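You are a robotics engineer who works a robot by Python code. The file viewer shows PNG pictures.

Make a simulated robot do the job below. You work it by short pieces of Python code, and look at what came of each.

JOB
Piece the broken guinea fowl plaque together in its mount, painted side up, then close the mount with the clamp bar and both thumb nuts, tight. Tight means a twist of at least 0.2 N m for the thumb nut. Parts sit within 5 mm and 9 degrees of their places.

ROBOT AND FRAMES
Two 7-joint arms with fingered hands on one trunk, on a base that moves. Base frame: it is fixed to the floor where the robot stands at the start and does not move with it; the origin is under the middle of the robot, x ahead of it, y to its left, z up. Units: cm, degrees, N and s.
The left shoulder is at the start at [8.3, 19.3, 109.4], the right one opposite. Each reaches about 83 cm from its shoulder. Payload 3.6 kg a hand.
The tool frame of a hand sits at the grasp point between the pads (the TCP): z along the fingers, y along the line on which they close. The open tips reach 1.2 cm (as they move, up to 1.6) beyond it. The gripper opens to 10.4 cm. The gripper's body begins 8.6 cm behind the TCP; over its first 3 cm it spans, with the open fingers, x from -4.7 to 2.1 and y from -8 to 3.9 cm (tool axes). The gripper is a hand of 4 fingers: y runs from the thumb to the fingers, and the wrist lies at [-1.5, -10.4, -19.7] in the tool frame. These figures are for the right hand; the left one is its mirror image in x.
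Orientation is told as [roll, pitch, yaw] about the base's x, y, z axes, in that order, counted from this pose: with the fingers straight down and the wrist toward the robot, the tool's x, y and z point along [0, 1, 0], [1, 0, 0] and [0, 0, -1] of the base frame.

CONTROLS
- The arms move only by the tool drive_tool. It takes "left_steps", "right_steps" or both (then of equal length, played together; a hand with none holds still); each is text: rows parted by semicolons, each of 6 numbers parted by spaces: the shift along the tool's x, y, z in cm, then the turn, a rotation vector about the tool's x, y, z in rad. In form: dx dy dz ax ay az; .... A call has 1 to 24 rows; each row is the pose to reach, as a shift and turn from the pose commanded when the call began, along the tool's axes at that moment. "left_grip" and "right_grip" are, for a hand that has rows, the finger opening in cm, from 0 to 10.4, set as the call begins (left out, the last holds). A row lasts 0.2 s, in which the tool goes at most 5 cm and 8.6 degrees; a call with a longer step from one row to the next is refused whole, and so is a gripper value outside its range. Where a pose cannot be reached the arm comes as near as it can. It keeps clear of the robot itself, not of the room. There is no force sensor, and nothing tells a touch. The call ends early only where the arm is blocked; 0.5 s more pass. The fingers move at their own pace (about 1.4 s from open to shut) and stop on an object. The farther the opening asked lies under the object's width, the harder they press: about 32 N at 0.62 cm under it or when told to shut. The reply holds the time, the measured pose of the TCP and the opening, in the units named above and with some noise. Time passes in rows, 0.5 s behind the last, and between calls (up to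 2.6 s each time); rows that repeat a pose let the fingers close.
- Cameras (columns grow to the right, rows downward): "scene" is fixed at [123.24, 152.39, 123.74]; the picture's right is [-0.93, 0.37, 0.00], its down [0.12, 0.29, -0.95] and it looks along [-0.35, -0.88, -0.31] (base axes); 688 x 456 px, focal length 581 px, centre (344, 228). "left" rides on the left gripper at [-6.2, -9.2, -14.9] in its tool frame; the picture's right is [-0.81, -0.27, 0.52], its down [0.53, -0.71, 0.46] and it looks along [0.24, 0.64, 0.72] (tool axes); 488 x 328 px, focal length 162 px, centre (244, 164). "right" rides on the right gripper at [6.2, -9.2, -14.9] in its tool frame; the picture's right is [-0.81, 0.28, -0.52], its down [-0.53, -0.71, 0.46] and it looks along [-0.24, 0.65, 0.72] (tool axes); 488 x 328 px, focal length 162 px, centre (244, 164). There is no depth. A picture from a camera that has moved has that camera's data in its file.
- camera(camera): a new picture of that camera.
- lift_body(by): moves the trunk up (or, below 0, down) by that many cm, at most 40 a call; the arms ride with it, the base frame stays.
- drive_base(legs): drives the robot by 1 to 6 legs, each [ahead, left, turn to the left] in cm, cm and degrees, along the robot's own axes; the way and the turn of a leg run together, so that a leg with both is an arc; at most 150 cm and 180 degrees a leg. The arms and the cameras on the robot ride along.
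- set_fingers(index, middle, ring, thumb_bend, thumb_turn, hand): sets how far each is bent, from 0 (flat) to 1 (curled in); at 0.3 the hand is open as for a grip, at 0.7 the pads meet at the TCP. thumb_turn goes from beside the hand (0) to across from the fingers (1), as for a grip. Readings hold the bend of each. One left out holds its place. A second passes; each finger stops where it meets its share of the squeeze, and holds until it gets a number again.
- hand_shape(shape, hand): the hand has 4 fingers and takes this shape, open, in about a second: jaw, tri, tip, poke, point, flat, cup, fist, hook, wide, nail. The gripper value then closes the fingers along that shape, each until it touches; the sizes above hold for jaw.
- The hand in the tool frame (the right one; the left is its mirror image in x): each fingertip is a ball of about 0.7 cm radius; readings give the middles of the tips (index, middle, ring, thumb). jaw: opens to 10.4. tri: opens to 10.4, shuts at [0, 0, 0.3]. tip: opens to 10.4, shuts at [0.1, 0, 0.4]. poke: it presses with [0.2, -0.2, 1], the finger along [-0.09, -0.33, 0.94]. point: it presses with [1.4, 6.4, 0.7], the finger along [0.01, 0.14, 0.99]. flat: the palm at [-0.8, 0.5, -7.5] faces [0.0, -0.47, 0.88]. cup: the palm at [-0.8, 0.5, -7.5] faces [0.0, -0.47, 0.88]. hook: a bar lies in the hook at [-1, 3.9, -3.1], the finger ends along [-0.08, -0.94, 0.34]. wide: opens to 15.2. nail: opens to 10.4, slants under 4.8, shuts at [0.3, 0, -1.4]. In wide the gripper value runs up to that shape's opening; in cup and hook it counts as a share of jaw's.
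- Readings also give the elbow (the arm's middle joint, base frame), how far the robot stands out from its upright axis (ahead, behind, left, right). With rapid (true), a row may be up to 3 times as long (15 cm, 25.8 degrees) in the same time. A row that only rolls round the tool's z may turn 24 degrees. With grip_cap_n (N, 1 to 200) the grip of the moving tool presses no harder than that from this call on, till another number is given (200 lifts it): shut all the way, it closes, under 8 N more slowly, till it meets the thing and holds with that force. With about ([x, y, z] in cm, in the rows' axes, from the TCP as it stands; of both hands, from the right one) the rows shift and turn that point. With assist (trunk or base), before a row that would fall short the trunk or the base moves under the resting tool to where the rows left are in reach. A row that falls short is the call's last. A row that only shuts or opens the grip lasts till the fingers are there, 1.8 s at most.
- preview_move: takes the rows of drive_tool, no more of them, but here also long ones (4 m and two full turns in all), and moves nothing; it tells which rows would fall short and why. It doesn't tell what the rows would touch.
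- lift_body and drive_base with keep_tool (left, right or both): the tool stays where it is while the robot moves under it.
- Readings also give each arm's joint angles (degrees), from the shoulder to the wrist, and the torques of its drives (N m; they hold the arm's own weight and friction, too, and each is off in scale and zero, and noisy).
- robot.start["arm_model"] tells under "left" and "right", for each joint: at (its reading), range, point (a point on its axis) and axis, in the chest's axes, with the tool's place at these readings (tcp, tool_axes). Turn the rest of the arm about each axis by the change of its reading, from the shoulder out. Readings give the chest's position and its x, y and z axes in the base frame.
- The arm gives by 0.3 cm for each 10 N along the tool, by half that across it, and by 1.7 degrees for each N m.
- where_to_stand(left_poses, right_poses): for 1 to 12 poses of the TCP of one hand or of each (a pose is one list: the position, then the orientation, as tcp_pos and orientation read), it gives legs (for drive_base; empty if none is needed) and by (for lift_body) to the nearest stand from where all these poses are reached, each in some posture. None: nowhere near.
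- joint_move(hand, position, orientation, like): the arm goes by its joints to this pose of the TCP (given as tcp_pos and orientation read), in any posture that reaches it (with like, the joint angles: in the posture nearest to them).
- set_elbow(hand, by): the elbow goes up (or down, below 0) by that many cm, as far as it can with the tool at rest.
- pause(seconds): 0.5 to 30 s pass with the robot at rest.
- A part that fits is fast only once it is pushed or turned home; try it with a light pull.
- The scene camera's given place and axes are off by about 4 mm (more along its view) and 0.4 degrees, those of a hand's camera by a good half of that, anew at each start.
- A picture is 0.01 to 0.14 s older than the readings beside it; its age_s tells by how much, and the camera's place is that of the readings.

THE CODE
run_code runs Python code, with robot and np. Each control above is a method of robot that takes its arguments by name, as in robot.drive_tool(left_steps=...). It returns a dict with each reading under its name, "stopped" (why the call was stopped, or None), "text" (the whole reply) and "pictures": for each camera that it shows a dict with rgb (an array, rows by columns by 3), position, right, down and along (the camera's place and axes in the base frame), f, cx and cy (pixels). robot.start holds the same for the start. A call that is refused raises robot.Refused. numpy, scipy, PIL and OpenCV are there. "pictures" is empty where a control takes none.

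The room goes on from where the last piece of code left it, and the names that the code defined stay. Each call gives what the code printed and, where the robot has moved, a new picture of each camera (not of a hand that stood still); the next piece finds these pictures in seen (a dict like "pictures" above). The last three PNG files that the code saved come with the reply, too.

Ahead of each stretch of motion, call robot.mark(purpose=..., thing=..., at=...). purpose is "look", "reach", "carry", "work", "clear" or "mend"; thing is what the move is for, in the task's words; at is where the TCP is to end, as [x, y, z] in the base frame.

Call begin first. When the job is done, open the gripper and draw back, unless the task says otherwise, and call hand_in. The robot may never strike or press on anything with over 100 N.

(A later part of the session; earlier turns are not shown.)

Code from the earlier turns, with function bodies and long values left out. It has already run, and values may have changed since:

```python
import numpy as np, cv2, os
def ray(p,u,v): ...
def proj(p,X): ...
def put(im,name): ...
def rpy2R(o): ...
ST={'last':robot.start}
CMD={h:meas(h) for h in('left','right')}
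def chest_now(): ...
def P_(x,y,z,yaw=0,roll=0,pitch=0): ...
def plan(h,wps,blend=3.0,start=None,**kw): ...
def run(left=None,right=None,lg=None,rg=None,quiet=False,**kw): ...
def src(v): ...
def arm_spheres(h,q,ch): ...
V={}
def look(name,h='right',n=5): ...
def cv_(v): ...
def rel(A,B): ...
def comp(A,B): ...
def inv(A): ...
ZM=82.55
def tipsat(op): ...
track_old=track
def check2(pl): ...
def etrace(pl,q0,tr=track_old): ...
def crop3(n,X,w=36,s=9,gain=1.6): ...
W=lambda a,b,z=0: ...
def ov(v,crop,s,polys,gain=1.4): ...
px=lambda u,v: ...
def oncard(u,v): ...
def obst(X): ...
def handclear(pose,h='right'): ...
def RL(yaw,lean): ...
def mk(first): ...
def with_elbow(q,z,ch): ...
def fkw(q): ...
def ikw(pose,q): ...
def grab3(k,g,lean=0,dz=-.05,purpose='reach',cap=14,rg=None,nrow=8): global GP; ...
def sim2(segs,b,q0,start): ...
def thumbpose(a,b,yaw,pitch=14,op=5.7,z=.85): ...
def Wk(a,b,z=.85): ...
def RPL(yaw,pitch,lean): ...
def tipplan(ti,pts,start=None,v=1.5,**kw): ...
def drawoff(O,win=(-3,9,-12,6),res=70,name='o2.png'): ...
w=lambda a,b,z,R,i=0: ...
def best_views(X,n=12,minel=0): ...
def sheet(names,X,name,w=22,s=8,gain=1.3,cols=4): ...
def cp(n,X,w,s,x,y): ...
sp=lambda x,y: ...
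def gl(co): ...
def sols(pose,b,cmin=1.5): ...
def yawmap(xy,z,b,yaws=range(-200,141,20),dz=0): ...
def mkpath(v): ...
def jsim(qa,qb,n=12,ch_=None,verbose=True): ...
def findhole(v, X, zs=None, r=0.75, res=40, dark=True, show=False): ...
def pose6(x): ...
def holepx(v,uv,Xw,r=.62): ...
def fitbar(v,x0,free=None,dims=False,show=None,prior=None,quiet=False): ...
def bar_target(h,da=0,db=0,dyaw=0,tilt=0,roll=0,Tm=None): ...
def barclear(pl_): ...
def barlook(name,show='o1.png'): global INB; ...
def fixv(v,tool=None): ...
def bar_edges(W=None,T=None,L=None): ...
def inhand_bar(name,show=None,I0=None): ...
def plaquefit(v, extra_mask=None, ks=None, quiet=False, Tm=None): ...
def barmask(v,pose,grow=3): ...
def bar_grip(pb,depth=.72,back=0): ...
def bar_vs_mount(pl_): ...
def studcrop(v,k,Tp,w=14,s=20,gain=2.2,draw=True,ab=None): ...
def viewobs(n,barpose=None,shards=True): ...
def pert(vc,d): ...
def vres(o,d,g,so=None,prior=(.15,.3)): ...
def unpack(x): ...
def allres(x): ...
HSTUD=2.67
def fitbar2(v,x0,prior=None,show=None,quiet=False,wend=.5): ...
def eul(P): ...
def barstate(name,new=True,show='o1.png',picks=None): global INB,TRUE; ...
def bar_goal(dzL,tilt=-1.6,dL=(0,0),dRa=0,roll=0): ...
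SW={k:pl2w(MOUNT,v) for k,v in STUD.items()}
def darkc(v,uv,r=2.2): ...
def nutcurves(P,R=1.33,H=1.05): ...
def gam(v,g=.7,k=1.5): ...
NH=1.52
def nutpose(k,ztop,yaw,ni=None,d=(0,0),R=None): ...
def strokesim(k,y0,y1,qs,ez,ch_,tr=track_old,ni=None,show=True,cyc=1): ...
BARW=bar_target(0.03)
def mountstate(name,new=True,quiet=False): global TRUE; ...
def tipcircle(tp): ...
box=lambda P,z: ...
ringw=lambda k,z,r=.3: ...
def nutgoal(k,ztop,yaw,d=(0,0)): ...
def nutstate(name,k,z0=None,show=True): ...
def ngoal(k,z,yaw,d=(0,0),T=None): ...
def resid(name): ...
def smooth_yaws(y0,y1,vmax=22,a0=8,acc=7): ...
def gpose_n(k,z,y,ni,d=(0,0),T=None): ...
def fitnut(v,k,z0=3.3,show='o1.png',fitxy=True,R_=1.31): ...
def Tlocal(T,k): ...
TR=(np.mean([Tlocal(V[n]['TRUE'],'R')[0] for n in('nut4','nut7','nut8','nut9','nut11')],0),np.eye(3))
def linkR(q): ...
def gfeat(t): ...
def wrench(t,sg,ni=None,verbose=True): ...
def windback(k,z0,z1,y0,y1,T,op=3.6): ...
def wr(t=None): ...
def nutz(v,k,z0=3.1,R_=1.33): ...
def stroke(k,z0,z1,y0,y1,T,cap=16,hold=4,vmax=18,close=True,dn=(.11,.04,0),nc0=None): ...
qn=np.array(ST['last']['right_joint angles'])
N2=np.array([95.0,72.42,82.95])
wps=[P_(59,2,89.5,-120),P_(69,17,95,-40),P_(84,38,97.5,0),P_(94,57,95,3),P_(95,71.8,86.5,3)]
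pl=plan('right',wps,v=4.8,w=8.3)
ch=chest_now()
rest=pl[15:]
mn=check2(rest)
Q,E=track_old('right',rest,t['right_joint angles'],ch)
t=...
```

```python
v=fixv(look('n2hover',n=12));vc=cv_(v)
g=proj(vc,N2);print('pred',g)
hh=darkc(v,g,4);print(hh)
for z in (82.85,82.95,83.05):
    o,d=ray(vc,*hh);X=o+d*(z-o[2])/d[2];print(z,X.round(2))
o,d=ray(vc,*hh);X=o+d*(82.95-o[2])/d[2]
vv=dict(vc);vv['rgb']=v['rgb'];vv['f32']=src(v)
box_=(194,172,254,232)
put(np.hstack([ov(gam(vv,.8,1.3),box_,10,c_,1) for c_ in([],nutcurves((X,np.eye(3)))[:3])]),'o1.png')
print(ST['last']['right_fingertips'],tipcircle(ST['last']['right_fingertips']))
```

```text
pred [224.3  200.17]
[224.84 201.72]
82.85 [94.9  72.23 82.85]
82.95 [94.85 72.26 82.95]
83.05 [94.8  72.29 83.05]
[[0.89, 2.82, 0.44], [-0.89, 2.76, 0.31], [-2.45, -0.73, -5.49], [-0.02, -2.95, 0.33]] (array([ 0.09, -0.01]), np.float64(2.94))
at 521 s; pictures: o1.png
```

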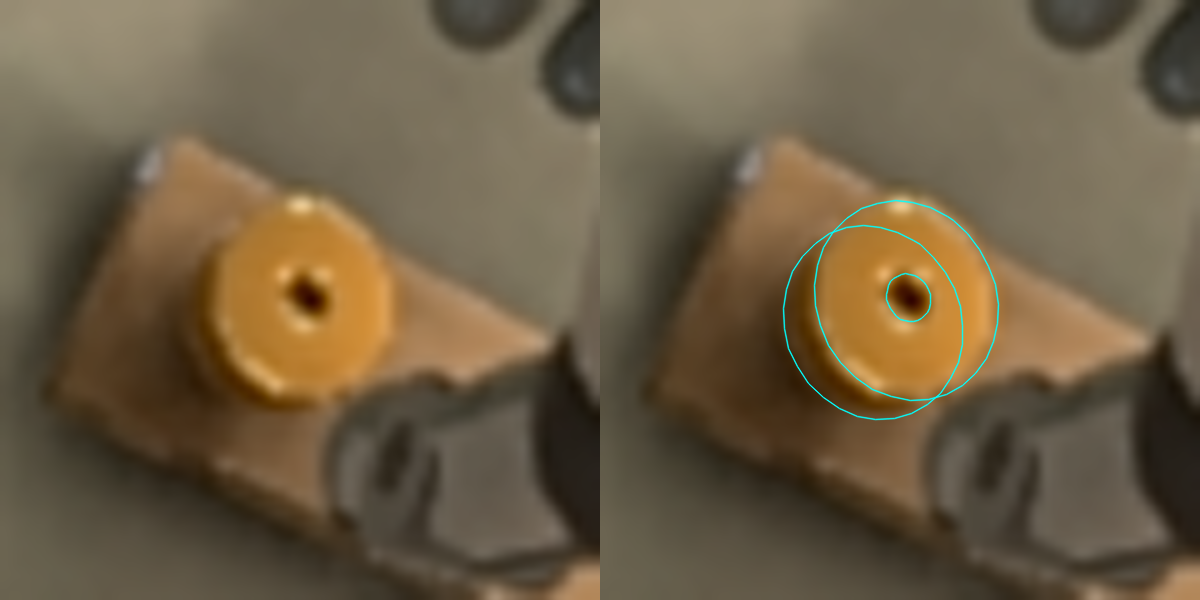

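```python
R3=rpy2R([0,0,3]);G=X-R3@np.array([-.09,-.04,-.42]);print(G)
G[2]=82.5
pl=plan('right',[(G+[0,0,2.0],R3),(G,R3)],blend=1,v=1.6,v0=1.0,v1=.5,acc=.6);print(len(pl))
t=run(right=pl)
v=fixv(look('n2down',n=8));vc=cv_(v);g=proj(vc,X);hh=darkc(v,g,4);o,d=ray(vc,*hh);X2=o+d*(82.95-o[2])/d[2];print(X2.round(2),'in tool',rel(CMD['right'],(X2,np.eye(3)))[0].round(2))
vv=dict(vc);vv['rgb']=v['rgb'];vv['f32']=src(v)
put(np.hstack([ov(gam(vv,.8,1.3),(213,165,273,225),10,c_,1) for c_ in([],nutcurves((X2,np.eye(3)))[:3])]),'o1.png')
```

```text
[94.89 72.35 82.53]
4
right [94.77, 72.41, 82.64] [-0.2, 0.1, 2.7] open 4.24 elbow [73.02, 43.86, 101.42] q [102.3, 3.4, -82.0, 84.1, 35.1, -81.5, 70.5] err [-0.12  0.06  0.14]
t 522.1 base [37.92, 66.25, -6.3] chest [43.94, 65.65, 112.41] stopped None
[94.66 72.45 82.95] in tool [ 0.11 -0.23 -0.45]
at 522 s; pictures: scene, right, o1.png
```

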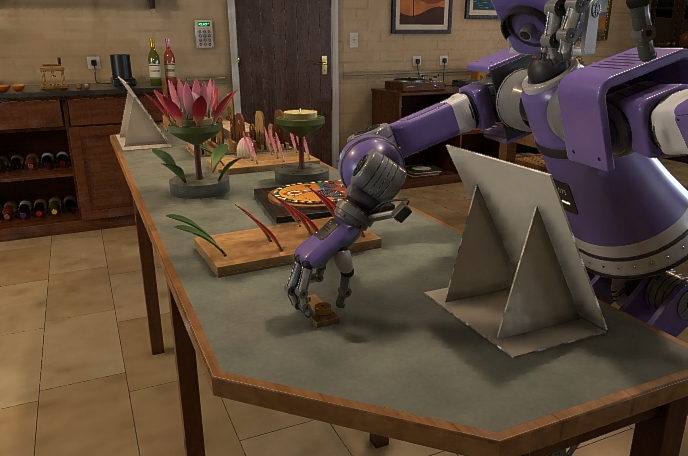

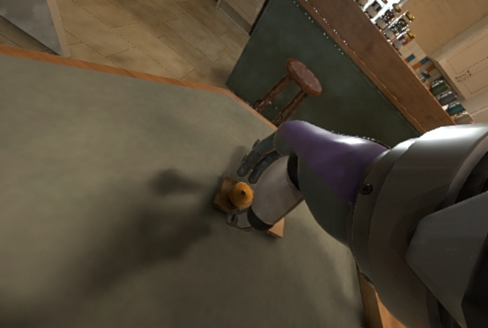

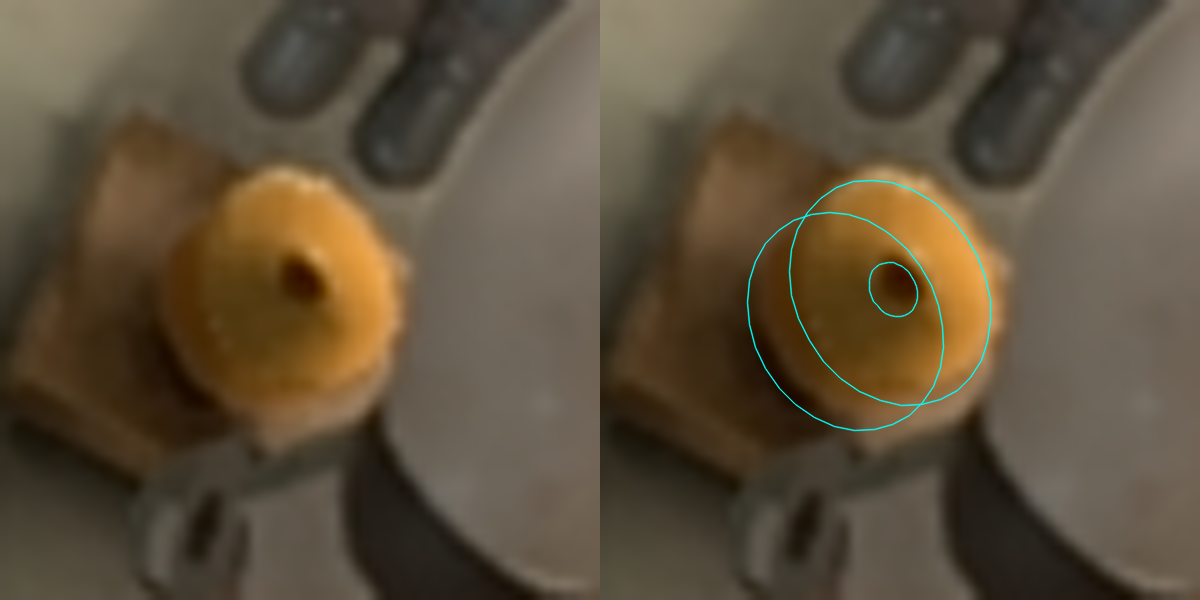

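```python
t=run(right=[CMD['right']]*6,rg=0,grip_cap_n=20);print(t['right_opening'],t['right_fingertips'],tipcircle(t['right_fingertips']));wr()
if 1.6<t['right_opening']<2.3:
    robot.mark(purpose='carry',thing='second thumb nut',at=[60.1,20.9,87.3])
    t=run(right=[(G+[0,0,z],R3) for z in(.4,1.0,1.8,2.6)]);print(t['right_opening'],t['right_fingertips'],tipcircle(t['right_fingertips']));wr()
    v=fixv(look('n2lift',n=10));vc=cv_(v);vv=dict(vc);vv['rgb']=v['rgb'];vv['f32']=src(v)
    Xn=comp(CMD['right'],(np.array([-.2,-.15,-.42]),np.eye(3)))[0]
    put(np.hstack([ov(gam(vv,.8,1.3),(213,165,273,225),10,c_,1) for c_ in([],nutcurves((Xn,np.eye(3)))[:3])]),'o1.png')
```

```text
right [94.77, 72.43, 82.68] [-0.2, 0.1, 2.7] open 1.82 elbow [73.02, 43.86, 101.42] q [102.3, 3.4, -81.9, 84.1, 35.1, -81.5, 70.5] err [-0.12  0.08  0.18]
t 524.4 base [37.92, 66.25, -6.3] chest [43.93, 65.65, 112.41] stopped None
1.82 [[0.9, 1.42, 0.36], [-0.99, 1.68, 0.46], [-2.49, -0.67, -6.27], [0.02, -1.73, 0.33]] (array([-0.25,  0.04]), np.float64(1.79))
t 524.4 res [ 0.05  0.06 -0.05 -0.16  0.03 -0.03 -0.01] F tool [-0.1  0.2  0.2] M [ 0.04  0.01 -0.01] sd Mz 0.07
right [94.89, 72.32, 85.21] [-0.2, 0.1, 2.7] open 1.82 elbow [73.22, 43.8, 102.39] q [104.2, 3.5, -79.8, 85.3, 37.0, -84.0, 69.4] err [ 0.   -0.03  0.11]
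t 525.6 base [37.92, 66.25, -6.3] chest [43.94, 65.65, 112.41] stopped None
1.82 [[0.9, 1.42, 0.36], [-0.99, 1.68, 0.46], [-2.57, -0.53, -6.51], [0.02, -1.73, 0.33]] (array([-0.25,  0.04]), np.float64(1.79))
t 525.6 res [ 0.75  0.08  0.33  0.24  0.07 -0.08 -0.04] F tool [-0.7 -1.1 -1.6] M [ 0.04  0.03 -0.04] sd Mz 0.07
at 526 s; pictures: scene, right, o1.png
```

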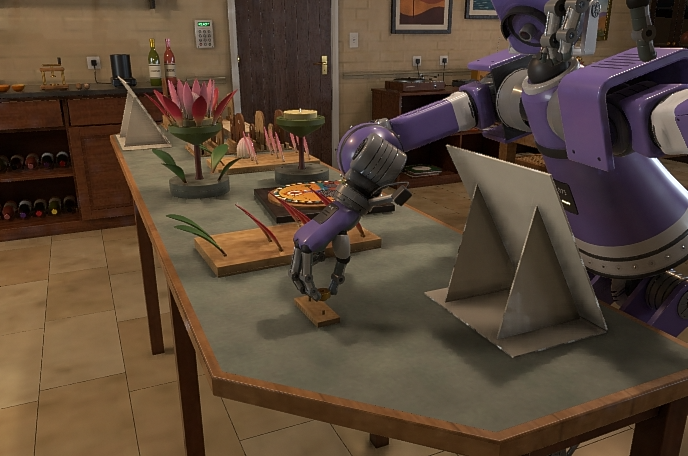

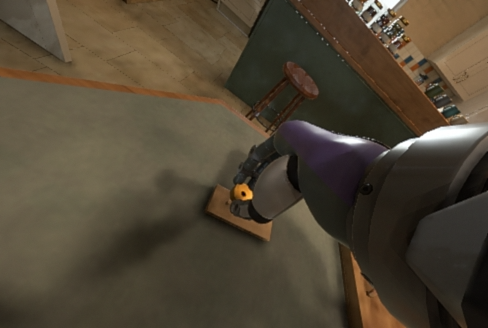

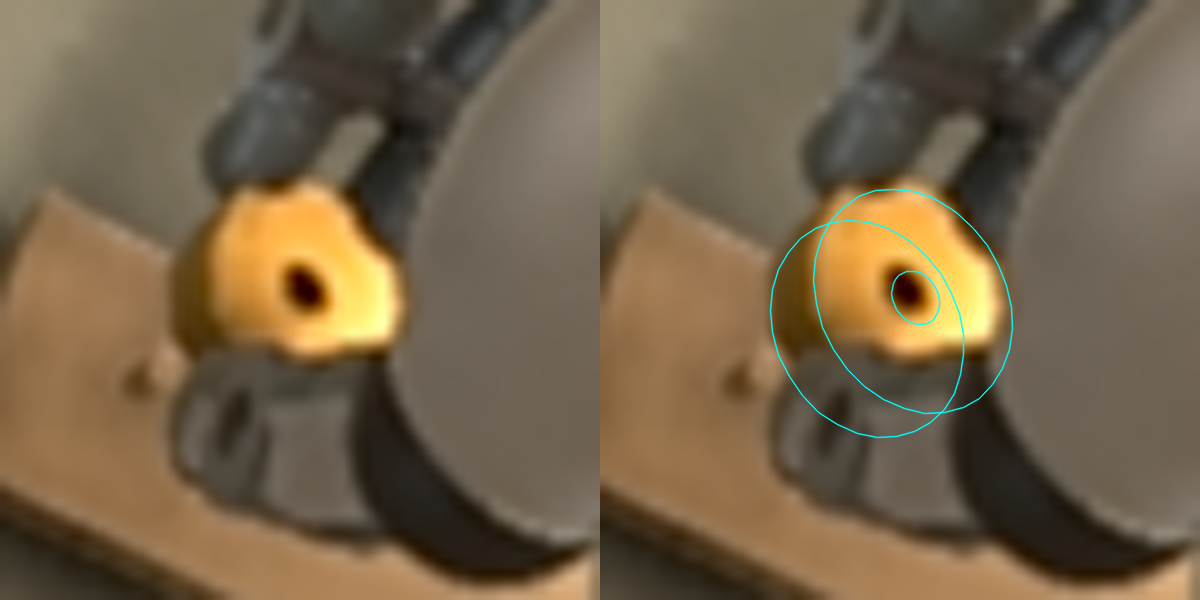

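```python
hh=darkc(v,proj(vc,Xn),3);o,d=ray(vc,*hh);o,d=rel(CMD['right'],(o,np.eye(3)))[0],CMD['right'][1].T@d;NI=o+d*(-.42-o[2])/d[2];print(hh,NI.round(2))
ch=chest_now();qn=np.array(ST['last']['right_joint angles'])
print('   '+''.join('%3d'%(y//10) for y in range(-100,201,20)))
for b in [(37.92,66.25,-6.3),(37.5,68,-6),(39,70,-5),(33,68,-6),(30,66,-6),(37,68,5),(35,68,15)]:
    print('   ',yawmap(SW['L'],85.2,b,range(-100,201,20)),b)
for y_ in (100,120,140):
    wps=[P_(94.5,70,89,3),P_(93,56,95.5,15),P_(83,34,96.5,55),P_(66,22,92,y_-15),nutpose('L',HSTUD+NH+1,y_)]
    pl=plan('right',wps);print(y_,len(pl));check2(pl);etrace(pl,qn)
```

```text
[243.47 193.98] [-0.04 -0.14 -0.42]
   -10 -8 -6 -4 -2  0  2  4  6  8 10 12 14 16 18 20
     .  .  .  .  . 23 20 16 12 17 21 21 20 18  8  3  (37.92, 66.25, -6.3)
     .  .  .  .  0 28 25 13 12 17 21 21 19 17 16  5  (37.5, 68, -6)
     .  .  .  . 23 26 24 16 13 17 22 22 20 19 16 13  (39, 70, -5)
    10  .  .  . 28 27 23 17 10 10 15 14 13 14 15  5  (33, 68, -6)
     3  0  .  . 29 24 24 20 11 10 13 14 15 15 10  3  (30, 66, -6)
     .  .  .  .  9 14 11 15 16 20 22 25 23 21 15 13  (37, 68, 5)
     .  .  .  . 10 11  8  6 14 19 20 22 21 19 13 14  (35, 68, 15)
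100 18
ikerr 0.02 {'table': 7.9, 'mount': 4.5, 'A': 18.8, 'B': 27.1, 'petals': 5.5, 'card': 6.1} [ 109.  104.  -88.  106.  126.  -90. -108.] min|q6| 62.0
ikerr 0.02 {'table': 7.9, 'mount': 4.5, 'A': 18.8, 'B': 27.1, 'petals': 5.5, 'card': 6.1} [  84.  105.  -69.  106.  131.  -84. -112.] min|q6| 70.0
   0 [95. 71. 87.] [106.   6. -78.  89.  39. -86.  69.] [ 73.  43. 103.] (6.4, 'card', 1) 0.0
   3 [93. 60. 94.] [109.  27. -71. 105.  52. -84.  54.] [ 71.  32. 106.] (11.2, 'petals', 2) 0.0
   6 [89. 47. 96.] [106.  52. -62. 113.  74. -73.  21.] [ 62.  21. 107.] (15.3, 'petals', 1) 0.0
   9 [83. 35. 96.] [101.  72. -55. 106. 104. -72. -28.] [ 52.  16. 109.] (17.1, 'card', 7) 0.0
   12 [73. 27. 94.] [ 91.  91. -55. 106. 125. -78. -67.] [ 42.  15. 112.] (17.1, 'card', 7) 0.0
   15 [63. 22. 90.] [  86.  103.  -65.  105.  132.  -84. -102.] [ 37.  16. 115.] (17.1, 'card', 7) 0.0
   17 [60. 21. 87.] [  84.  105.  -69.  106.  131.  -84. -112.] [ 36.  16. 116.] (17.1, 'card', 7) 0.0
120 20
ikerr 0.02 {'table': 7.9, 'mount': 4.5, 'A': 20.2, 'B': 24.6, 'petals': 5.5, 'card': 6.1} [ 109.   99.  -87.  105.  121.  -99. -120.] min|q6| 63.0
ikerr 0.02 {'table': 7.9, 'mount': 4.5, 'A': 20.2, 'B': 24.6, 'petals': 5.5, 'card': 6.1} [  84.  100.  -65.  105.  124.  -95. -122.] min|q6| 70.0
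   0 [95. 71. 87.] [106.   6. -78.  89.  39. -86.  69.] [ 73.  43. 103.] (6.4, 'card', 1) 0.0
   3 [93. 60. 94.] [109.  26. -71. 104.  51. -84.  54.] [ 71.  32. 106.] (11.2, 'petals', 2) 0.0
   6 [89. 48. 96.] [107.  51. -63. 113.  73. -73.  22.] [ 62.  21. 107.] (15.2, 'petals', 1) 0.0
   9 [84. 36. 96.] [101.  71. -56. 107. 103. -72. -25.] [ 52.  16. 108.] (17.1, 'card', 7) 0.0
   12 [76. 29. 95.] [ 94.  82. -54. 103. 121. -82. -63.] [ 46.  15. 110.] (17.1, 'card', 7) 0.0
   15 [68. 23. 93.] [ 90.  91. -57. 100. 128. -95. -95.] [ 42.  15. 112.] (17.1, 'card', 7) 0.0
   18 [61. 21. 88.] [  84.   99.  -64.  104.  125.  -96. -119.] [ 39.  15. 114.] (17.1, 'card', 7) 0.0
   19 [60. 21. 87.] [  84.  100.  -65.  105.  124.  -95. -122.] [ 39.  15. 114.] (17.1, 'card', 7) 0.0
140 23
ikerr 0.02 {'table': 7.8, 'mount': 4.5, 'A': 19.9, 'B': 23.5, 'petals': 5.4, 'card': 6.1} [ 109.   95.  -86.  107.  115. -107. -132.] min|q6| 62.0
ikerr 0.01 {'table': 7.8, 'mount': 4.5, 'A': 19.9, 'B': 23.5, 'petals': 5.4, 'card': 6.1} [  84.   95.  -63.  107.  117. -105. -133.] min|q6| 70.0
   0 [95. 71. 87.] [105.   6. -78.  89.  39. -86.  69.] [ 73.  43. 103.] (6.4, 'card', 1) 0.0
   3 [93. 61. 93.] [109.  26. -71. 104.  51. -85.  55.] [ 71.  32. 106.] (11.0, 'petals', 2) 0.0
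   6 [90. 48. 96.] [107.  50. -63. 113.  72. -74.  24.] [ 62.  22. 107.] (15.0, 'petals', 1) 0.0
   9 [84. 36. 96.] [101.  70. -56. 107. 101. -72. -22.] [ 53.  17. 108.] (17.1, 'card', 7) 0.0
   12 [78. 31. 95.] [ 97.  77. -54. 101. 118. -82. -57.] [ 49.  16. 109.] (17.1, 'card', 7) 0.0
   15 [73. 27. 94.] [ 94.  81. -54.  98. 124. -95. -83.] [ 47.  15. 110.] (17.1, 'card', 7) 0.0
   18 [67. 23. 92.] [  91.   86.  -56.   98.  123. -108. -108.] [ 45.  15. 110.] (17.1, 'card', 7) 0.0
   21 [61. 21. 88.] [  85.   94.  -61.  106.  118. -106. -129.] [ 41.  15. 112.] (17.1, 'card', 7) 0.0
   22 [60. 21. 87.] [  84.   95.  -63.  107.  117. -105. -133.] [ 41.  15. 113.] (17.1, 'card', 7) 0.0
at 526 s; pictures: none, as the robot has not moved
```

```python
for y0,y1 in((150,0),(150,10),(155,-5)):
  for ez in (None,108):
    Q=strokesim('L',y0,y1,[84,95,-63,107,117,-105,-133],ez,ch,cyc=2)
print(Q[:32:3].round().astype(int))
```

```text
L 150..0 ez None: err 0.00 min|q6| 0 marg [82, 15, 64, 9, 18, 8, 33] maxstep 5 clear 9.4 elz 111..128 [83, 93, -64, 108, 111, -106, -139] [60, 132, -77, 135, 146, 0, -53] [88, 93, -68, 108, 111, -107, -139]
L 150..0 ez 108: err 0.00 min|q6| 75 marg [1, 3, 1, 9, 51, 4, 34] maxstep 5 clear 9.4 elz 95..109 [169, 94, -146, 108, 109, -111, -137] [162, 144, -115, 135, 75, -76, -11] [165, 94, -142, 108, 109, -111, -138]
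L 150..10 ez None: err 0.00 min|q6| 10 marg [84, 17, 64, 13, 21, 9, 33] maxstep 5 clear 9.4 elz 111..126 [83, 93, -64, 108, 111, -106, -139] [68, 130, -80, 131, 143, -11, -59] [86, 93, -66, 108, 111, -106, -139]
L 150..10 ez 108: err 0.00 min|q6| 77 marg [1, 6, 1, 13, 51, 4, 35] maxstep 5 clear 9.4 elz 95..109 [169, 94, -146, 108, 109, -111, -137] [162, 141, -115, 131, 83, -77, -23] [166, 94, -143, 108, 109, -111, -137]
L 155..-5 ez None: err 0.00 min|q6| 0 marg [82, 14, 63, 7, 15, 7, 30] maxstep 5 clear 9.4 elz 111..129 [83, 92, -63, 109, 109, -108, -142] [56, 133, -76, 137, 149, 5, -51] [88, 92, -69, 109, 109, -108, -142]
L 155..-5 ez 108: err 0.00 min|q6| 75 marg [1, 3, 1, 7, 51, 3, 31] maxstep 5 clear 9.4 elz 95..109 [169, 93, -146, 109, 107, -112, -141] [162, 144, -115, 137, 72, -76, -6] [164, 93, -142, 109, 107, -111, -141]
[[ 169   93 -146  109  107 -112 -141]
 [ 169   97 -144  107  111 -110 -130]
 [ 169  102 -140  105  112 -109 -119]
 [ 169  107 -136  105  113 -107 -108]
 [ 169  113 -132  106  112 -104  -96]
 [ 168  119 -127  109  110 -100  -85]
 [ 166  124 -123  112  107  -95  -73]
 [ 165  130 -119  117  102  -90  -61]
 [ 164  135 -117  122   96  -84  -48]
 [ 163  139 -115  128   89  -80  -33]
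 [ 162  143 -115  133   79  -77  -17]]
at 526 s; pictures: none, as the robot has not moved
```

```python
y_=148
goalL=comp(inv(TR),nutpose('L',HSTUD+NH+1,y_))
wps=[P_(94.5,70,89,3),P_(93,56,95.5,18),P_(83,34,96.5,62),P_(67,23,92.5,y_-22),(goalL[0]+[.5,.2,1.5],rpy2R([0,0,y_-2])),goalL]
pl=plan('right',wps,blend=2.5,v=4.7,w=8.3,v1=.9);print(len(pl));mn=check2(pl)
robot.mark(purpose='carry',thing='second thumb nut',at=list(goalL[0].round(1)))
if mn>4:
    t=run(right=pl);print(t['right_opening'],t['right_fingertips'])
    I,X=nutstate('n2h','L')
```

```text
23
ikerr 0.02 {'table': 7.8, 'mount': 4.5, 'A': 20.0, 'B': 23.7, 'petals': 5.4, 'card': 6.1} [ 109.   93.  -86.  108.  113. -110. -137.] min|q6| 62.0
ikerr 0.01 {'table': 7.9, 'mount': 4.5, 'A': 20.0, 'B': 23.7, 'petals': 5.4, 'card': 6.1} [  84.   93.  -62.  108.  113. -108. -137.] min|q6| 71.0
right [60.03, 20.8, 87.35] [-0.2, 0.1, 147.9] open 1.76 elbow [41.18, 14.91, 112.3] q [78.8, 93.8, -57.4, 108.3, 113.6, -107.4, -137.8] err [-0.16  0.01  0.09]
t 530.5 base [37.92, 66.25, -6.3] chest [43.84, 65.6, 112.69] stopped None
1.76 [[0.9, 1.42, 0.33], [-1.09, 1.65, 0.41], [-2.51, -0.43, -6.47], [0.02, -1.73, 0.33]]
cam corr [-0.36 -0.01  0.12  0.38 -0.06 -0.4 ] {'ro': 24, 'an': 23, 'bl': 19} ['e', 'j', 'f', 'l'] rms 0.55
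hole px [243.99 194.44] in tool [-0.12 -0.16 -0.42] tips (array([-0.27,  0.05]), np.float64(1.8)) [[0.9, 1.42, 0.33], [-1.09, 1.65, 0.41], [0.02, -1.73, 0.33]] | nut-stud [-0.02  0.03] top z 5.32 tool tilt [ -0.4  -0.1 147.6] tq [5.54, 10.15, 6.29, -0.42, 0.47, -0.45, 0.11]
at 531 s; pictures: scene, right, o1.png
```

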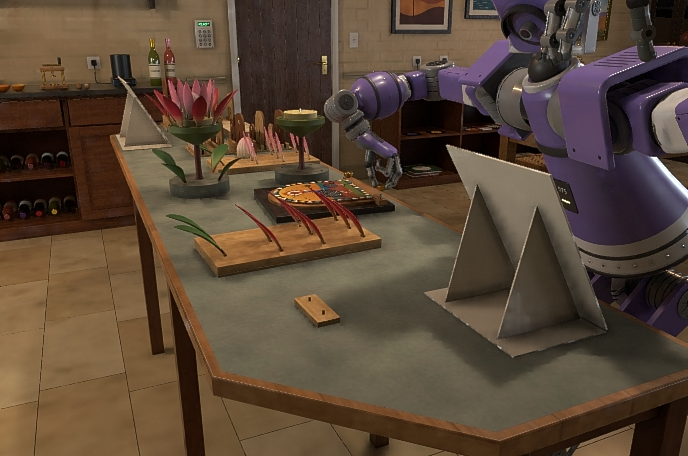

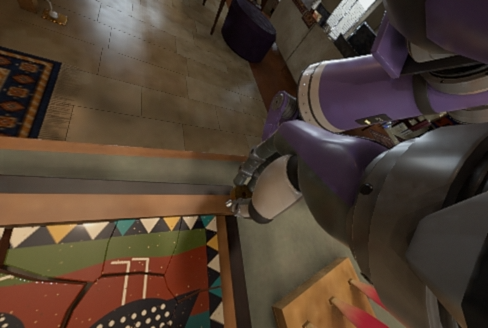

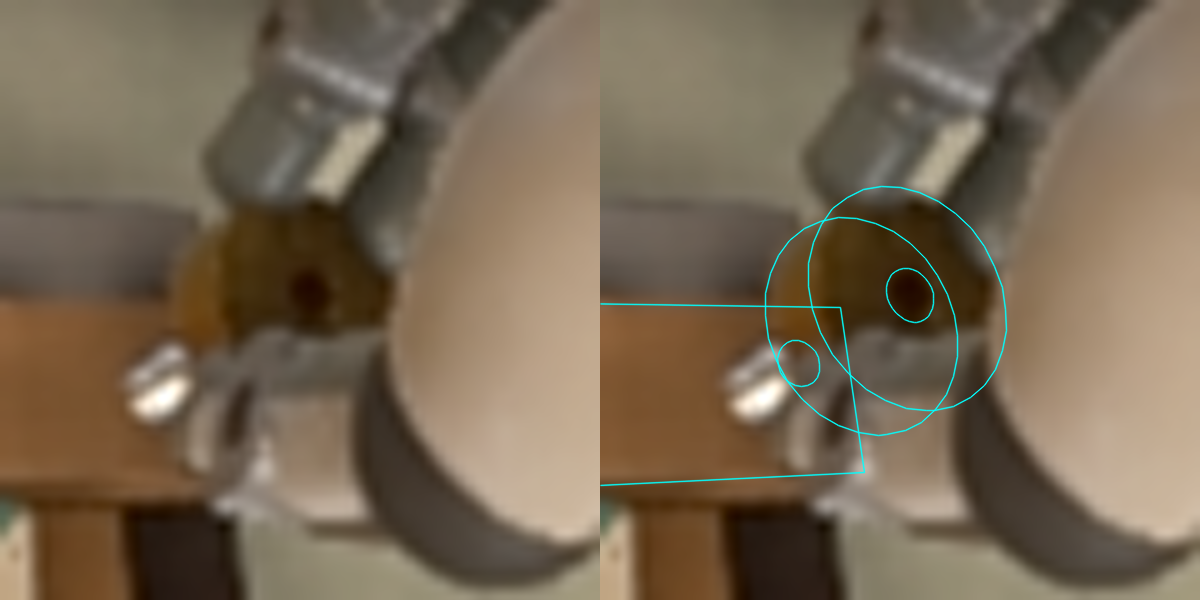

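```python
v=V['n2h'];vl=V['n2lift']
vc=cv_(vl);vv=dict(vc);vv['rgb']=vl['rgb'];vv['f32']=src(vl)
a=np.hstack([ov(gam(v['vt'],.6,1.7),(218,175,263,215),15,c_,1) for c_ in([],[ringw('L',HSTUD),ringw('L',1.46),box(BARW,0)])])
b=np.hstack([ov(gam(vv,.8,1.1),(218,175,263,215),15,[],1),ov(gam(v['vt'],.6,1.7),(218,175,263,215),15,nutcurves((X,np.eye(3)))[:3],1)])
put(np.vstack([a,b]),'o1.png')
```

```text
at 531 s; pictures: o1.png
```

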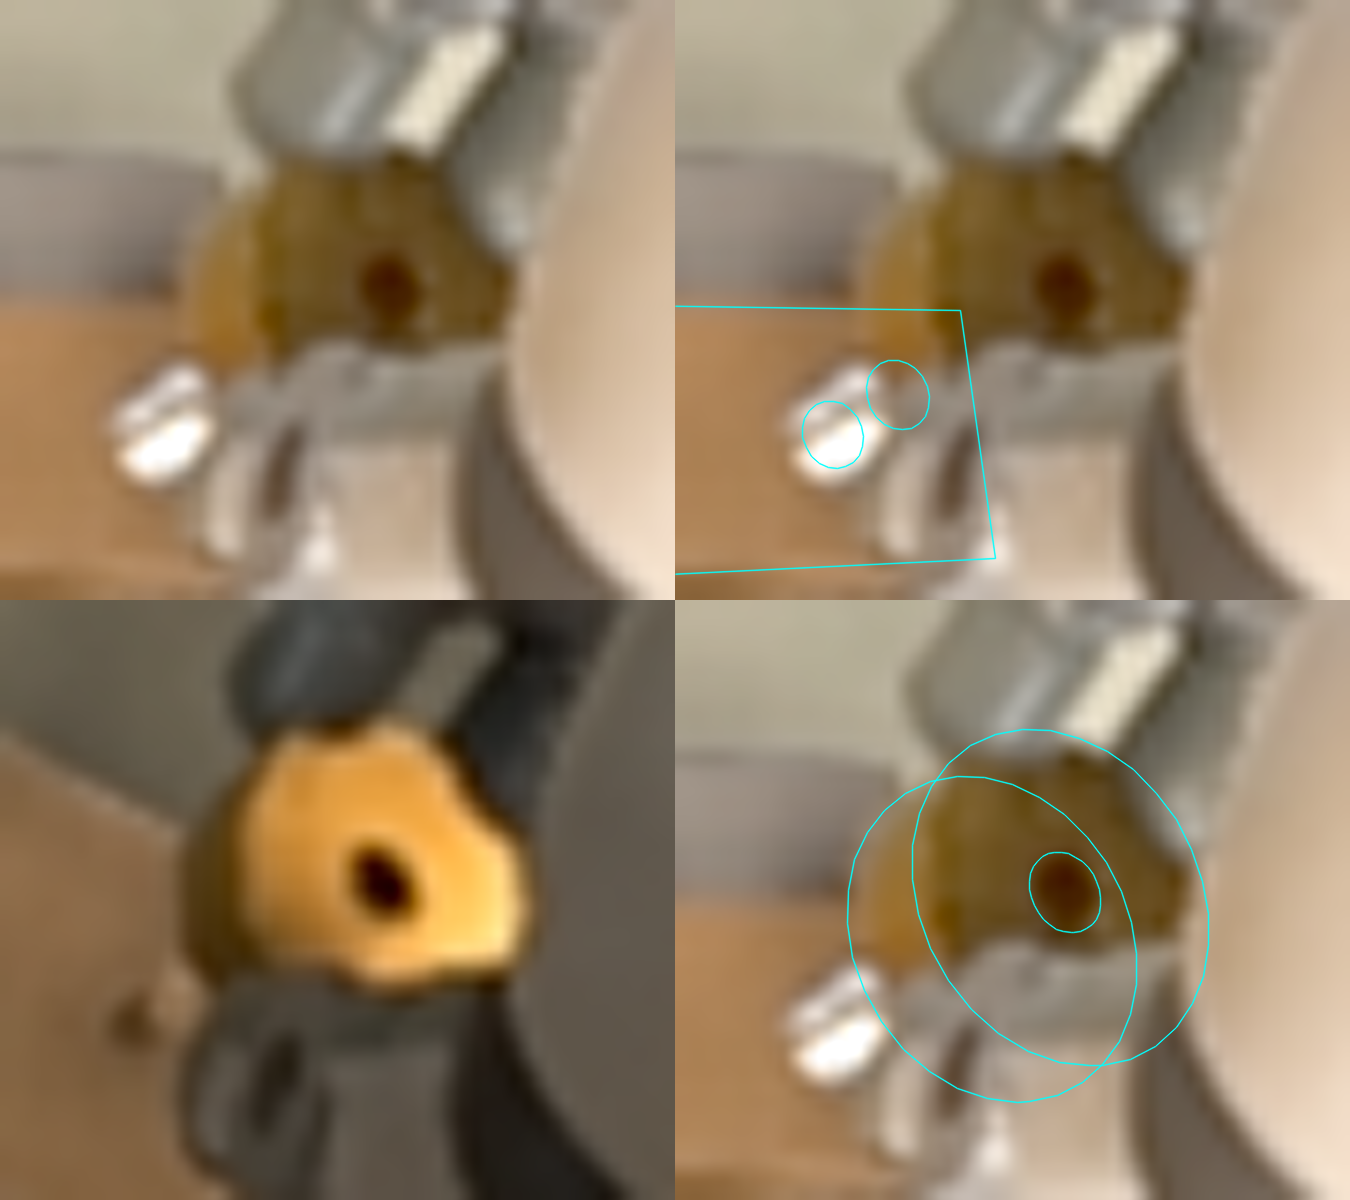

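```python
NI=np.array([-.14,-.13,-.38]);TL=Tlocal(TRUE,'L');print(TL[0])
robot.mark(purpose='work',thing='second thumb nut',at=list(gpose_n('L',3.2,100,NI,T=TL)[0].round(1)))
wr()
pl=[gpose_n('L',z,y,NI,T=TL) for z,y in[(4.9,147),(4.5,145),(4.25,142),(4.1,138),(3.95,133),(3.85,128)]]
t=run(right=pl);wr()
I,X=nutstate('n2d1','L')
```

```text
[-0.26  0.13  0.19]
t 530.5 res [ 0.38  0.49  0.13 -0.09  0.08 -0.03  0.03] F tool [ 0.1 -0.  -0.9] M [ 0.01 -0.04  0.06] sd Mz 0.06
right [60.02, 21.0, 86.21] [0.1, 0.2, 127.8] open 1.79 elbow [39.76, 15.43, 113.17] q [76.8, 98.4, -58.6, 105.8, 121.5, -97.5, -127.3] err [-0.19  0.22  0.38]
t 532.2 base [37.92, 66.24, -6.3] chest [43.95, 65.62, 111.83] stopped None
t 532.2 res [-2.2  -1.11 -2.33 -0.12 -0.63  0.72 -0.1 ] F tool [ 0.4  0.3 10.1] M [-0.03 -0.1   0.06] sd Mz 0.07
cam corr [-0.32  0.22  0.53  0.06  0.08 -0.42] {'ro': 23, 'an': 19, 'bl': 18} ['e', 'h', 'j', 'l'] rms 0.74
hole px [245.86 194.47] in tool [-0.36 -0.   -0.38] tips (array([-0.3,  0.1]), np.float64(1.72)) [[0.93, 1.31, 0.31], [-0.96, 1.69, 0.28], [-0.18, -1.62, 0.28]] | nut-stud [0.09 0.35] top z 4.21 tool tilt [  0.   -0.1 127.6] tq [2.25, 9.23, 3.85, -0.7, -0.12, 0.38, -0.02]
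at 532 s; pictures: scene, right, o1.png
```

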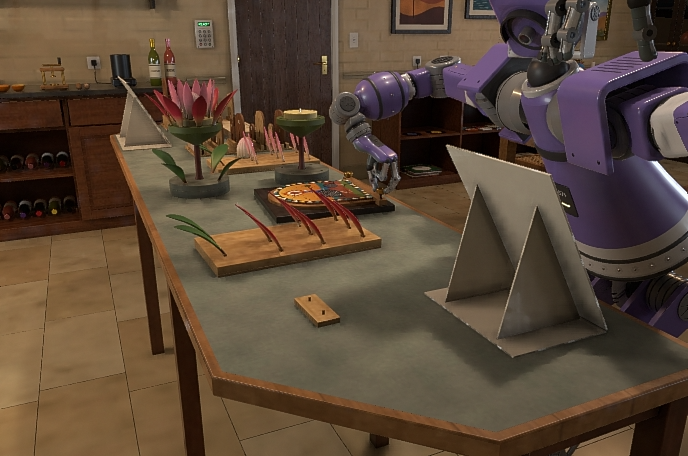

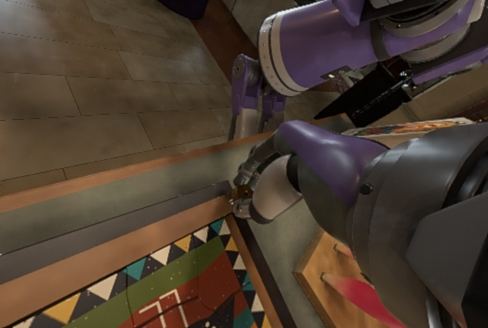

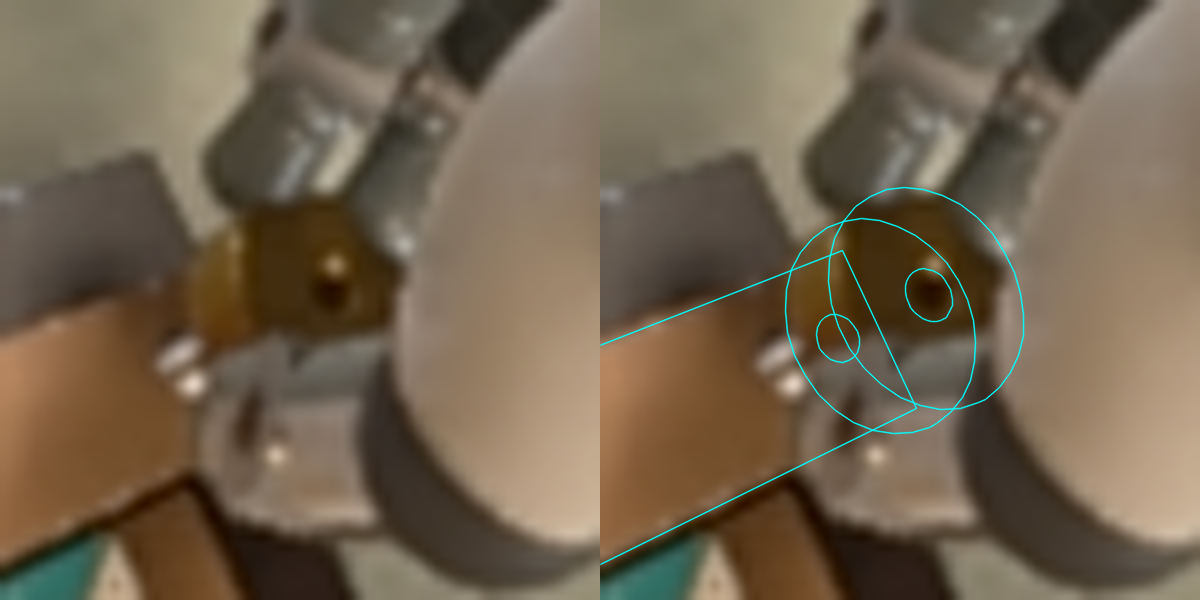

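```python
v=V['n2d1']
a=np.hstack([ov(gam(v['vt'],.6,1.7),(215,175,260,215),15,c_,1) for c_ in([],[ringw('L',HSTUD),ringw('L',1.46),box(BARW,0),ringw('L',4.19)])])
b=np.hstack([ov(gam(v['vt'],.7,1.4),(150,165,285,285),5,c_,1) for c_ in([],[ringw('L',1.46),box(BARW,0)])])
put(np.vstack([a,b]),'o1.png')
```

```text
at 532 s; pictures: o1.png
```

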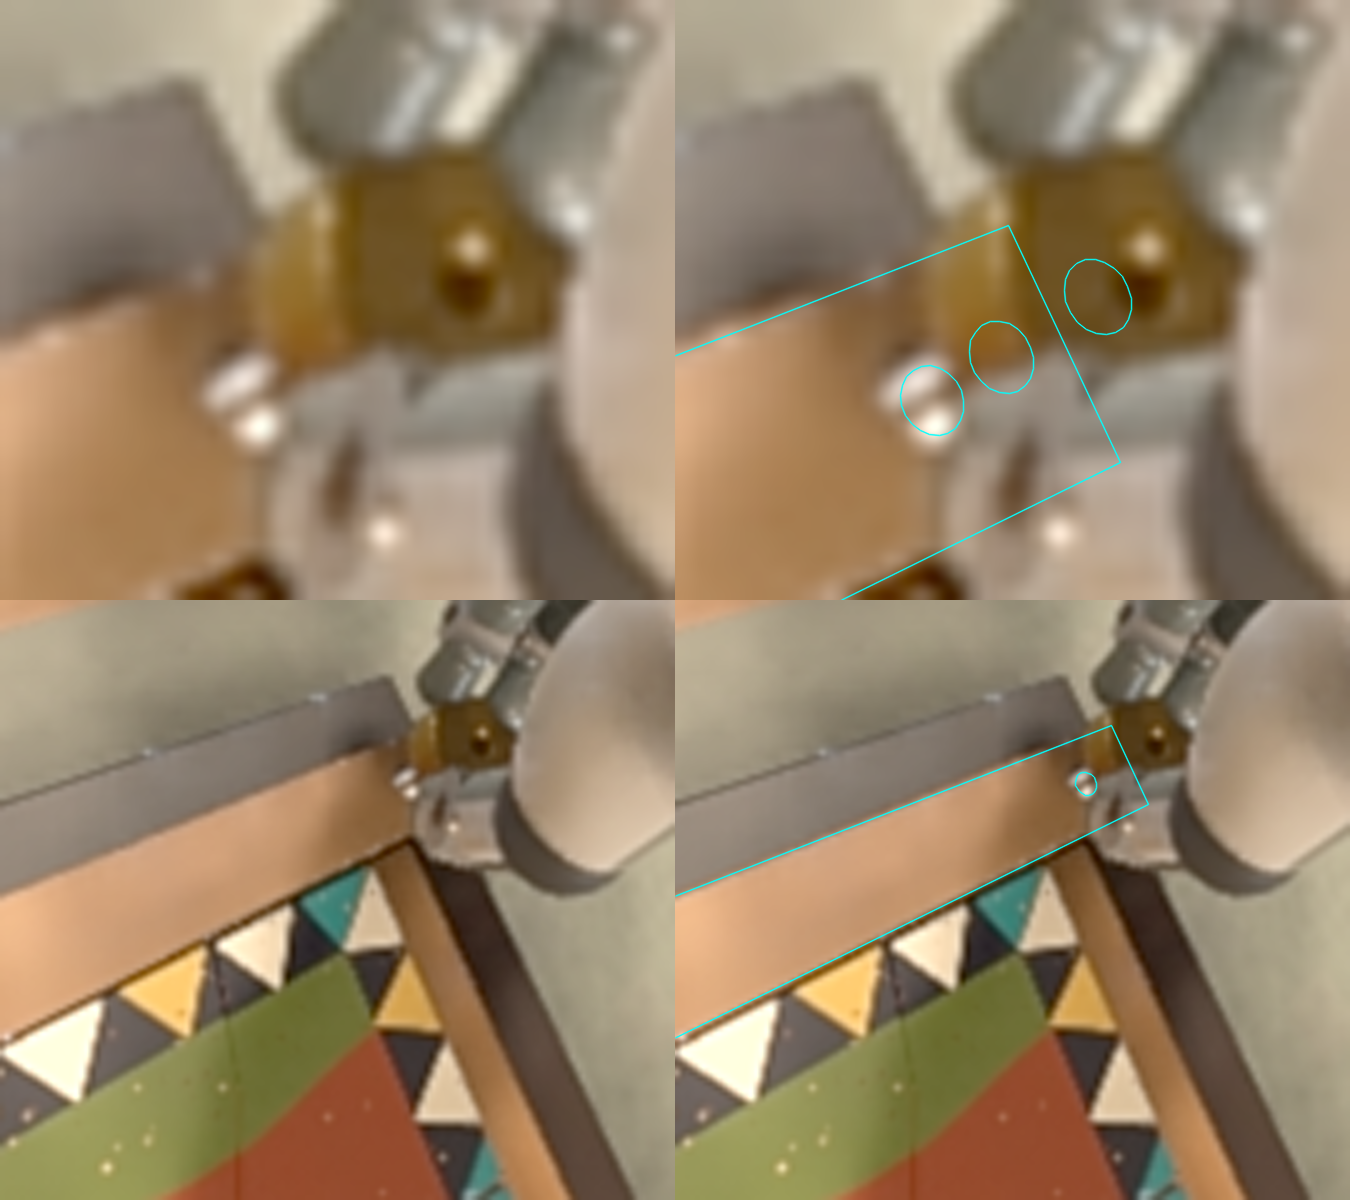

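```python
D_=np.array([-.05,-.2])
pl=[gpose_n('L',z,y,NI,d=D_*f,T=TL) for z,y,f in[(4.08,127,.1),(4.12,124,.7),(4.08,121,1),(4.0,117,1),(3.95,113,1)]]
t=run(right=pl);wr()
I,X=nutstate('n2d2','L');v=V['n2d2']
put(np.hstack([ov(gam(v['vt'],.6,1.7),(215,175,260,215),15,c_,1) for c_ in([],[ringw('L',HSTUD),ringw('L',1.46),box(BARW,0),ringw('L',X[2]-ZM)])]),'o1.png')
```

```text
right [60.02, 20.54, 85.86] [-0.1, 0.1, 113.0] open 1.8 elbow [38.09, 15.87, 114.68] q [75.8, 102.1, -61.2, 104.7, 127.4, -89.3, -121.1] err [-0.14 -0.09 -0.07]
t 533.7 base [37.92, 66.24, -6.3] chest [44.05, 65.58, 111.83] stopped None
t 533.7 res [-0.1   0.82 -0.09 -0.06  0.05  0.05 -0.02] F tool [ 0.4 -0.  -0. ] M [-0.01 -0.1   0.05] sd Mz 0.07
cam corr [-0.22  0.08  0.06  0.39  0.02 -0.33] {'ro': 29, 'bl': 27} ['e', 'h', 'j', 'l'] rms 0.34
hole px [244.61 194.43] in tool [-0.21 -0.09 -0.38] tips (array([-0.2 ,  0.03]), np.float64(1.71)) [[0.93, 1.31, 0.31], [-0.89, 1.59, 0.25], [0.1, -1.65, 0.22]] | nut-stud [ 0.11 -0.09] top z 3.9 tool tilt [ -0.1  -0.4 112.7] tq [3.74, 11.47, 6.05, -0.82, 0.62, -0.23, 0.06]
at 534 s; pictures: scene, right, o1.png
```

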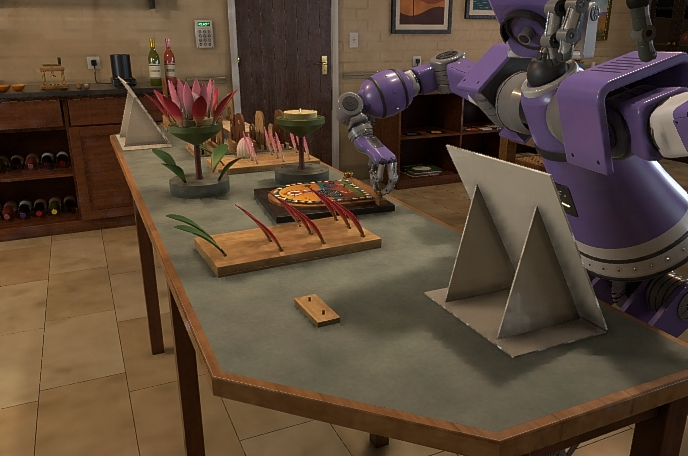

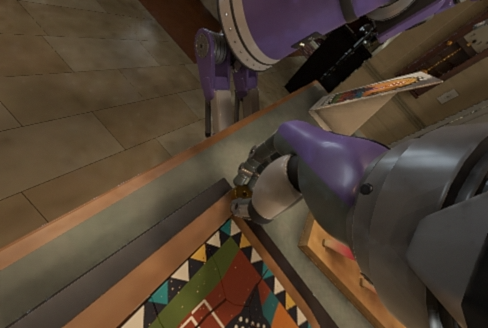

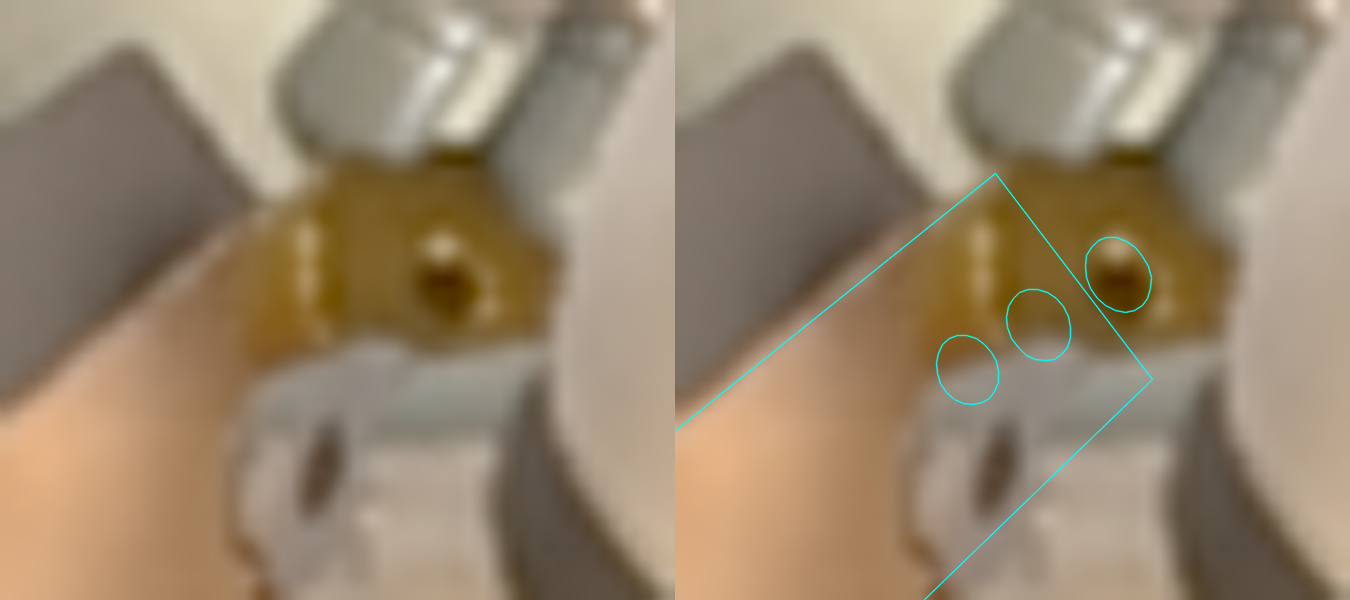

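```python
TL=Tlocal(TRUE,'L');print(TL[0])
NI=rel(comp(TL,CMD['right']),(np.r_[SW['L'],ZM+3.9],np.eye(3)))[0];print(NI.round(2))
ch=chest_now();qn=np.array(ST['last']['right_joint angles'])
ys=np.arange(110,-1,-10.);Q,E=track_old('right',[gpose_n('L',3.2,y,NI,T=TL) for y in ys],qn,ch)
for y,q in zip(ys,Q): print(y,q.round().astype(int),arm_spheres('right',q,ch)[1].round())
for ez in (113,112,111,110,109):
    q=with_elbow(qn,ez,ch);Q,E=track_old('right',[gpose_n('L',3.2,y,NI,T=TL) for y in ys],q,ch);print(ez,q.round(),Q[-1].round(),np.abs(Q[:,5]).min().round())
```

```text
[-0.15  0.17  0.13]
[-0.16  0.04 -0.38]
110.0 [  75  102  -62  104  128  -87 -120] [ 38.  16. 115.]
100.0 [  75  105  -65  105  132  -81 -116] [ 37.  16. 116.]
90.0 [  75  108  -67  106  136  -74 -111] [ 36.  16. 117.]
80.0 [  75  111  -70  108  139  -68 -107] [ 35.  17. 118.]
70.0 [  76  115  -72  110  142  -61 -102] [ 34.  18. 119.]
60.0 [ 76 118 -75 113 144 -54 -97] [ 33.  18. 120.]
50.0 [ 76 121 -77 116 146 -46 -92] [ 32.  19. 121.]
40.0 [ 75 124 -79 120 147 -38 -86] [ 31.  20. 122.]
30.0 [ 73 126 -80 124 149 -29 -80] [ 30.  21. 123.]
20.0 [ 71 129 -80 128 150 -20 -73] [ 30.  21. 125.]
10.0 [ 66 131 -79 132 151 -11 -67] [ 31.  22. 126.]
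0.0 [ 61 133 -78 136 154   0 -61] [ 32.  22. 128.]
113 [  90.  101.  -72.  105.  125.  -92. -119.] [ 61. 133. -78. 136. 135.  -1. -42.] 1.0
112 [ 100.  100.  -81.  105.  124.  -94. -118.] [ 62. 132. -78. 135. 115.  -1. -22.] 1.0
111 [ 111.  100.  -90.  105.  122.  -95. -117.] [ 81. 131. -86. 135.  89. -15.  -1.] 15.0
110 [ 123.  100. -100.  105.  121.  -97. -116.] [107. 131. -97. 136.  85. -33.  -3.] 33.0
109 [ 133.  101. -108.  105.  119.  -99. -115.] [ 123.  133. -103.  136.   83.  -44.   -5.] 44.0
at 534 s; pictures: none, as the robot has not moved
```

```python
zs=[(3.75,109),(3.5,102),(3.3,93),(3.18,82),(3.1,70),(3.06,58),(3.04,46),(3.03,35),(3.02,27),(3.02,22)]
t=run(right=[gpose_n('L',z,y,NI,T=TL) for z,y in zs],rg=0,grip_cap_n=16);wr();print(t['right_opening'],t['right_fingertips'])
v=mountstate('nL1');fitnut(v,'L');nutz(v,'L');print(Tlocal(TRUE,'L')[0])
```

```text
Traceback (most recent call last):
  File "code335", line 2, in <module>
    t=run(right=[gpose_n('L',z,y,NI,T=TL) for z,y in zs],rg=0,grip_cap_n=16);wr();print(t['right_opening'],t['right_fingertips'])
  File "code8", line 69, in run
    t=upd(robot.drive_tool(**a))
          ~~~~~~~~~~~~~~~~^^^^^
Refused: row 3 steps farther than a row can; nothing moved
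at 534 s; pictures: scene
```

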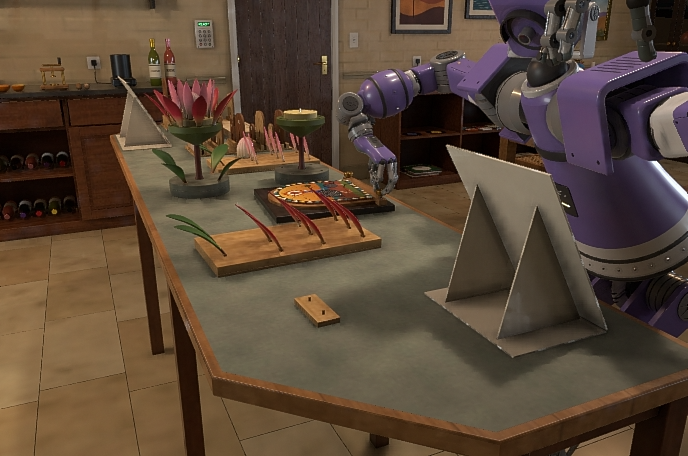

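```python
zs=[(3.75,109),(3.52,102),(3.33,94),(3.2,86),(3.12,78),(3.08,70),(3.06,58),(3.04,46),(3.03,35),(3.02,27),(3.02,22)]
t=run(right=[gpose_n('L',z,y,NI,T=TL) for z,y in zs],rg=0,grip_cap_n=16);wr();print(t['right_opening'],t['right_fingertips'])
v=mountstate('nL1');fitnut(v,'L');nutz(v,'L');print(Tlocal(TRUE,'L')[0])
```

```text
right [60.08, 20.97, 85.26] [0.1, -0.1, 21.7] open 1.85 elbow [29.53, 21.17, 123.26] q [75.7, 127.8, -82.0, 127.1, 142.4, -23.4, -68.4] err [-0.11  0.11  0.21]
t 536.3 base [37.92, 66.25, -6.3] chest [44.05, 65.75, 111.91] stopped None
t 536.3 res [-1.16  1.11 -1.62 -1.09 -0.64  0.05 -0.08] F tool [-1.3 -3.4  3.9] M [ 0.03 -0.1   0.1 ] sd Mz 0.08
1.85 [[0.8, 1.23, 0.33], [-0.77, 1.6, 0.32], [-2.51, -0.43, -6.47], [0.0, -1.76, 0.36]]
cam corr [-0.15  0.35  0.45  0.26  0.03 -0.54] {'ro': 5, 'ab': 32} ['f', 'k'] rms 0.48
hole px [245.12 194.46] -> top z on the stud axis 3.23 miss px 0.17
in tool [-0.3   0.01 -0.29]
radii [0.95 0.96 1.01 1.04 1.06 1.09 1.13 1.2  1.26 1.33 1.38 1.41 1.37 1.33 1.29 1.27 1.27 1.33 1.42 1.45 1.45 1.41 1.37 1.32 1.27 1.23 1.22 1.22 1.24] top z 3.1
[-0.18  0.31  0.43]
at 536 s; pictures: scene, right, o1.png
```

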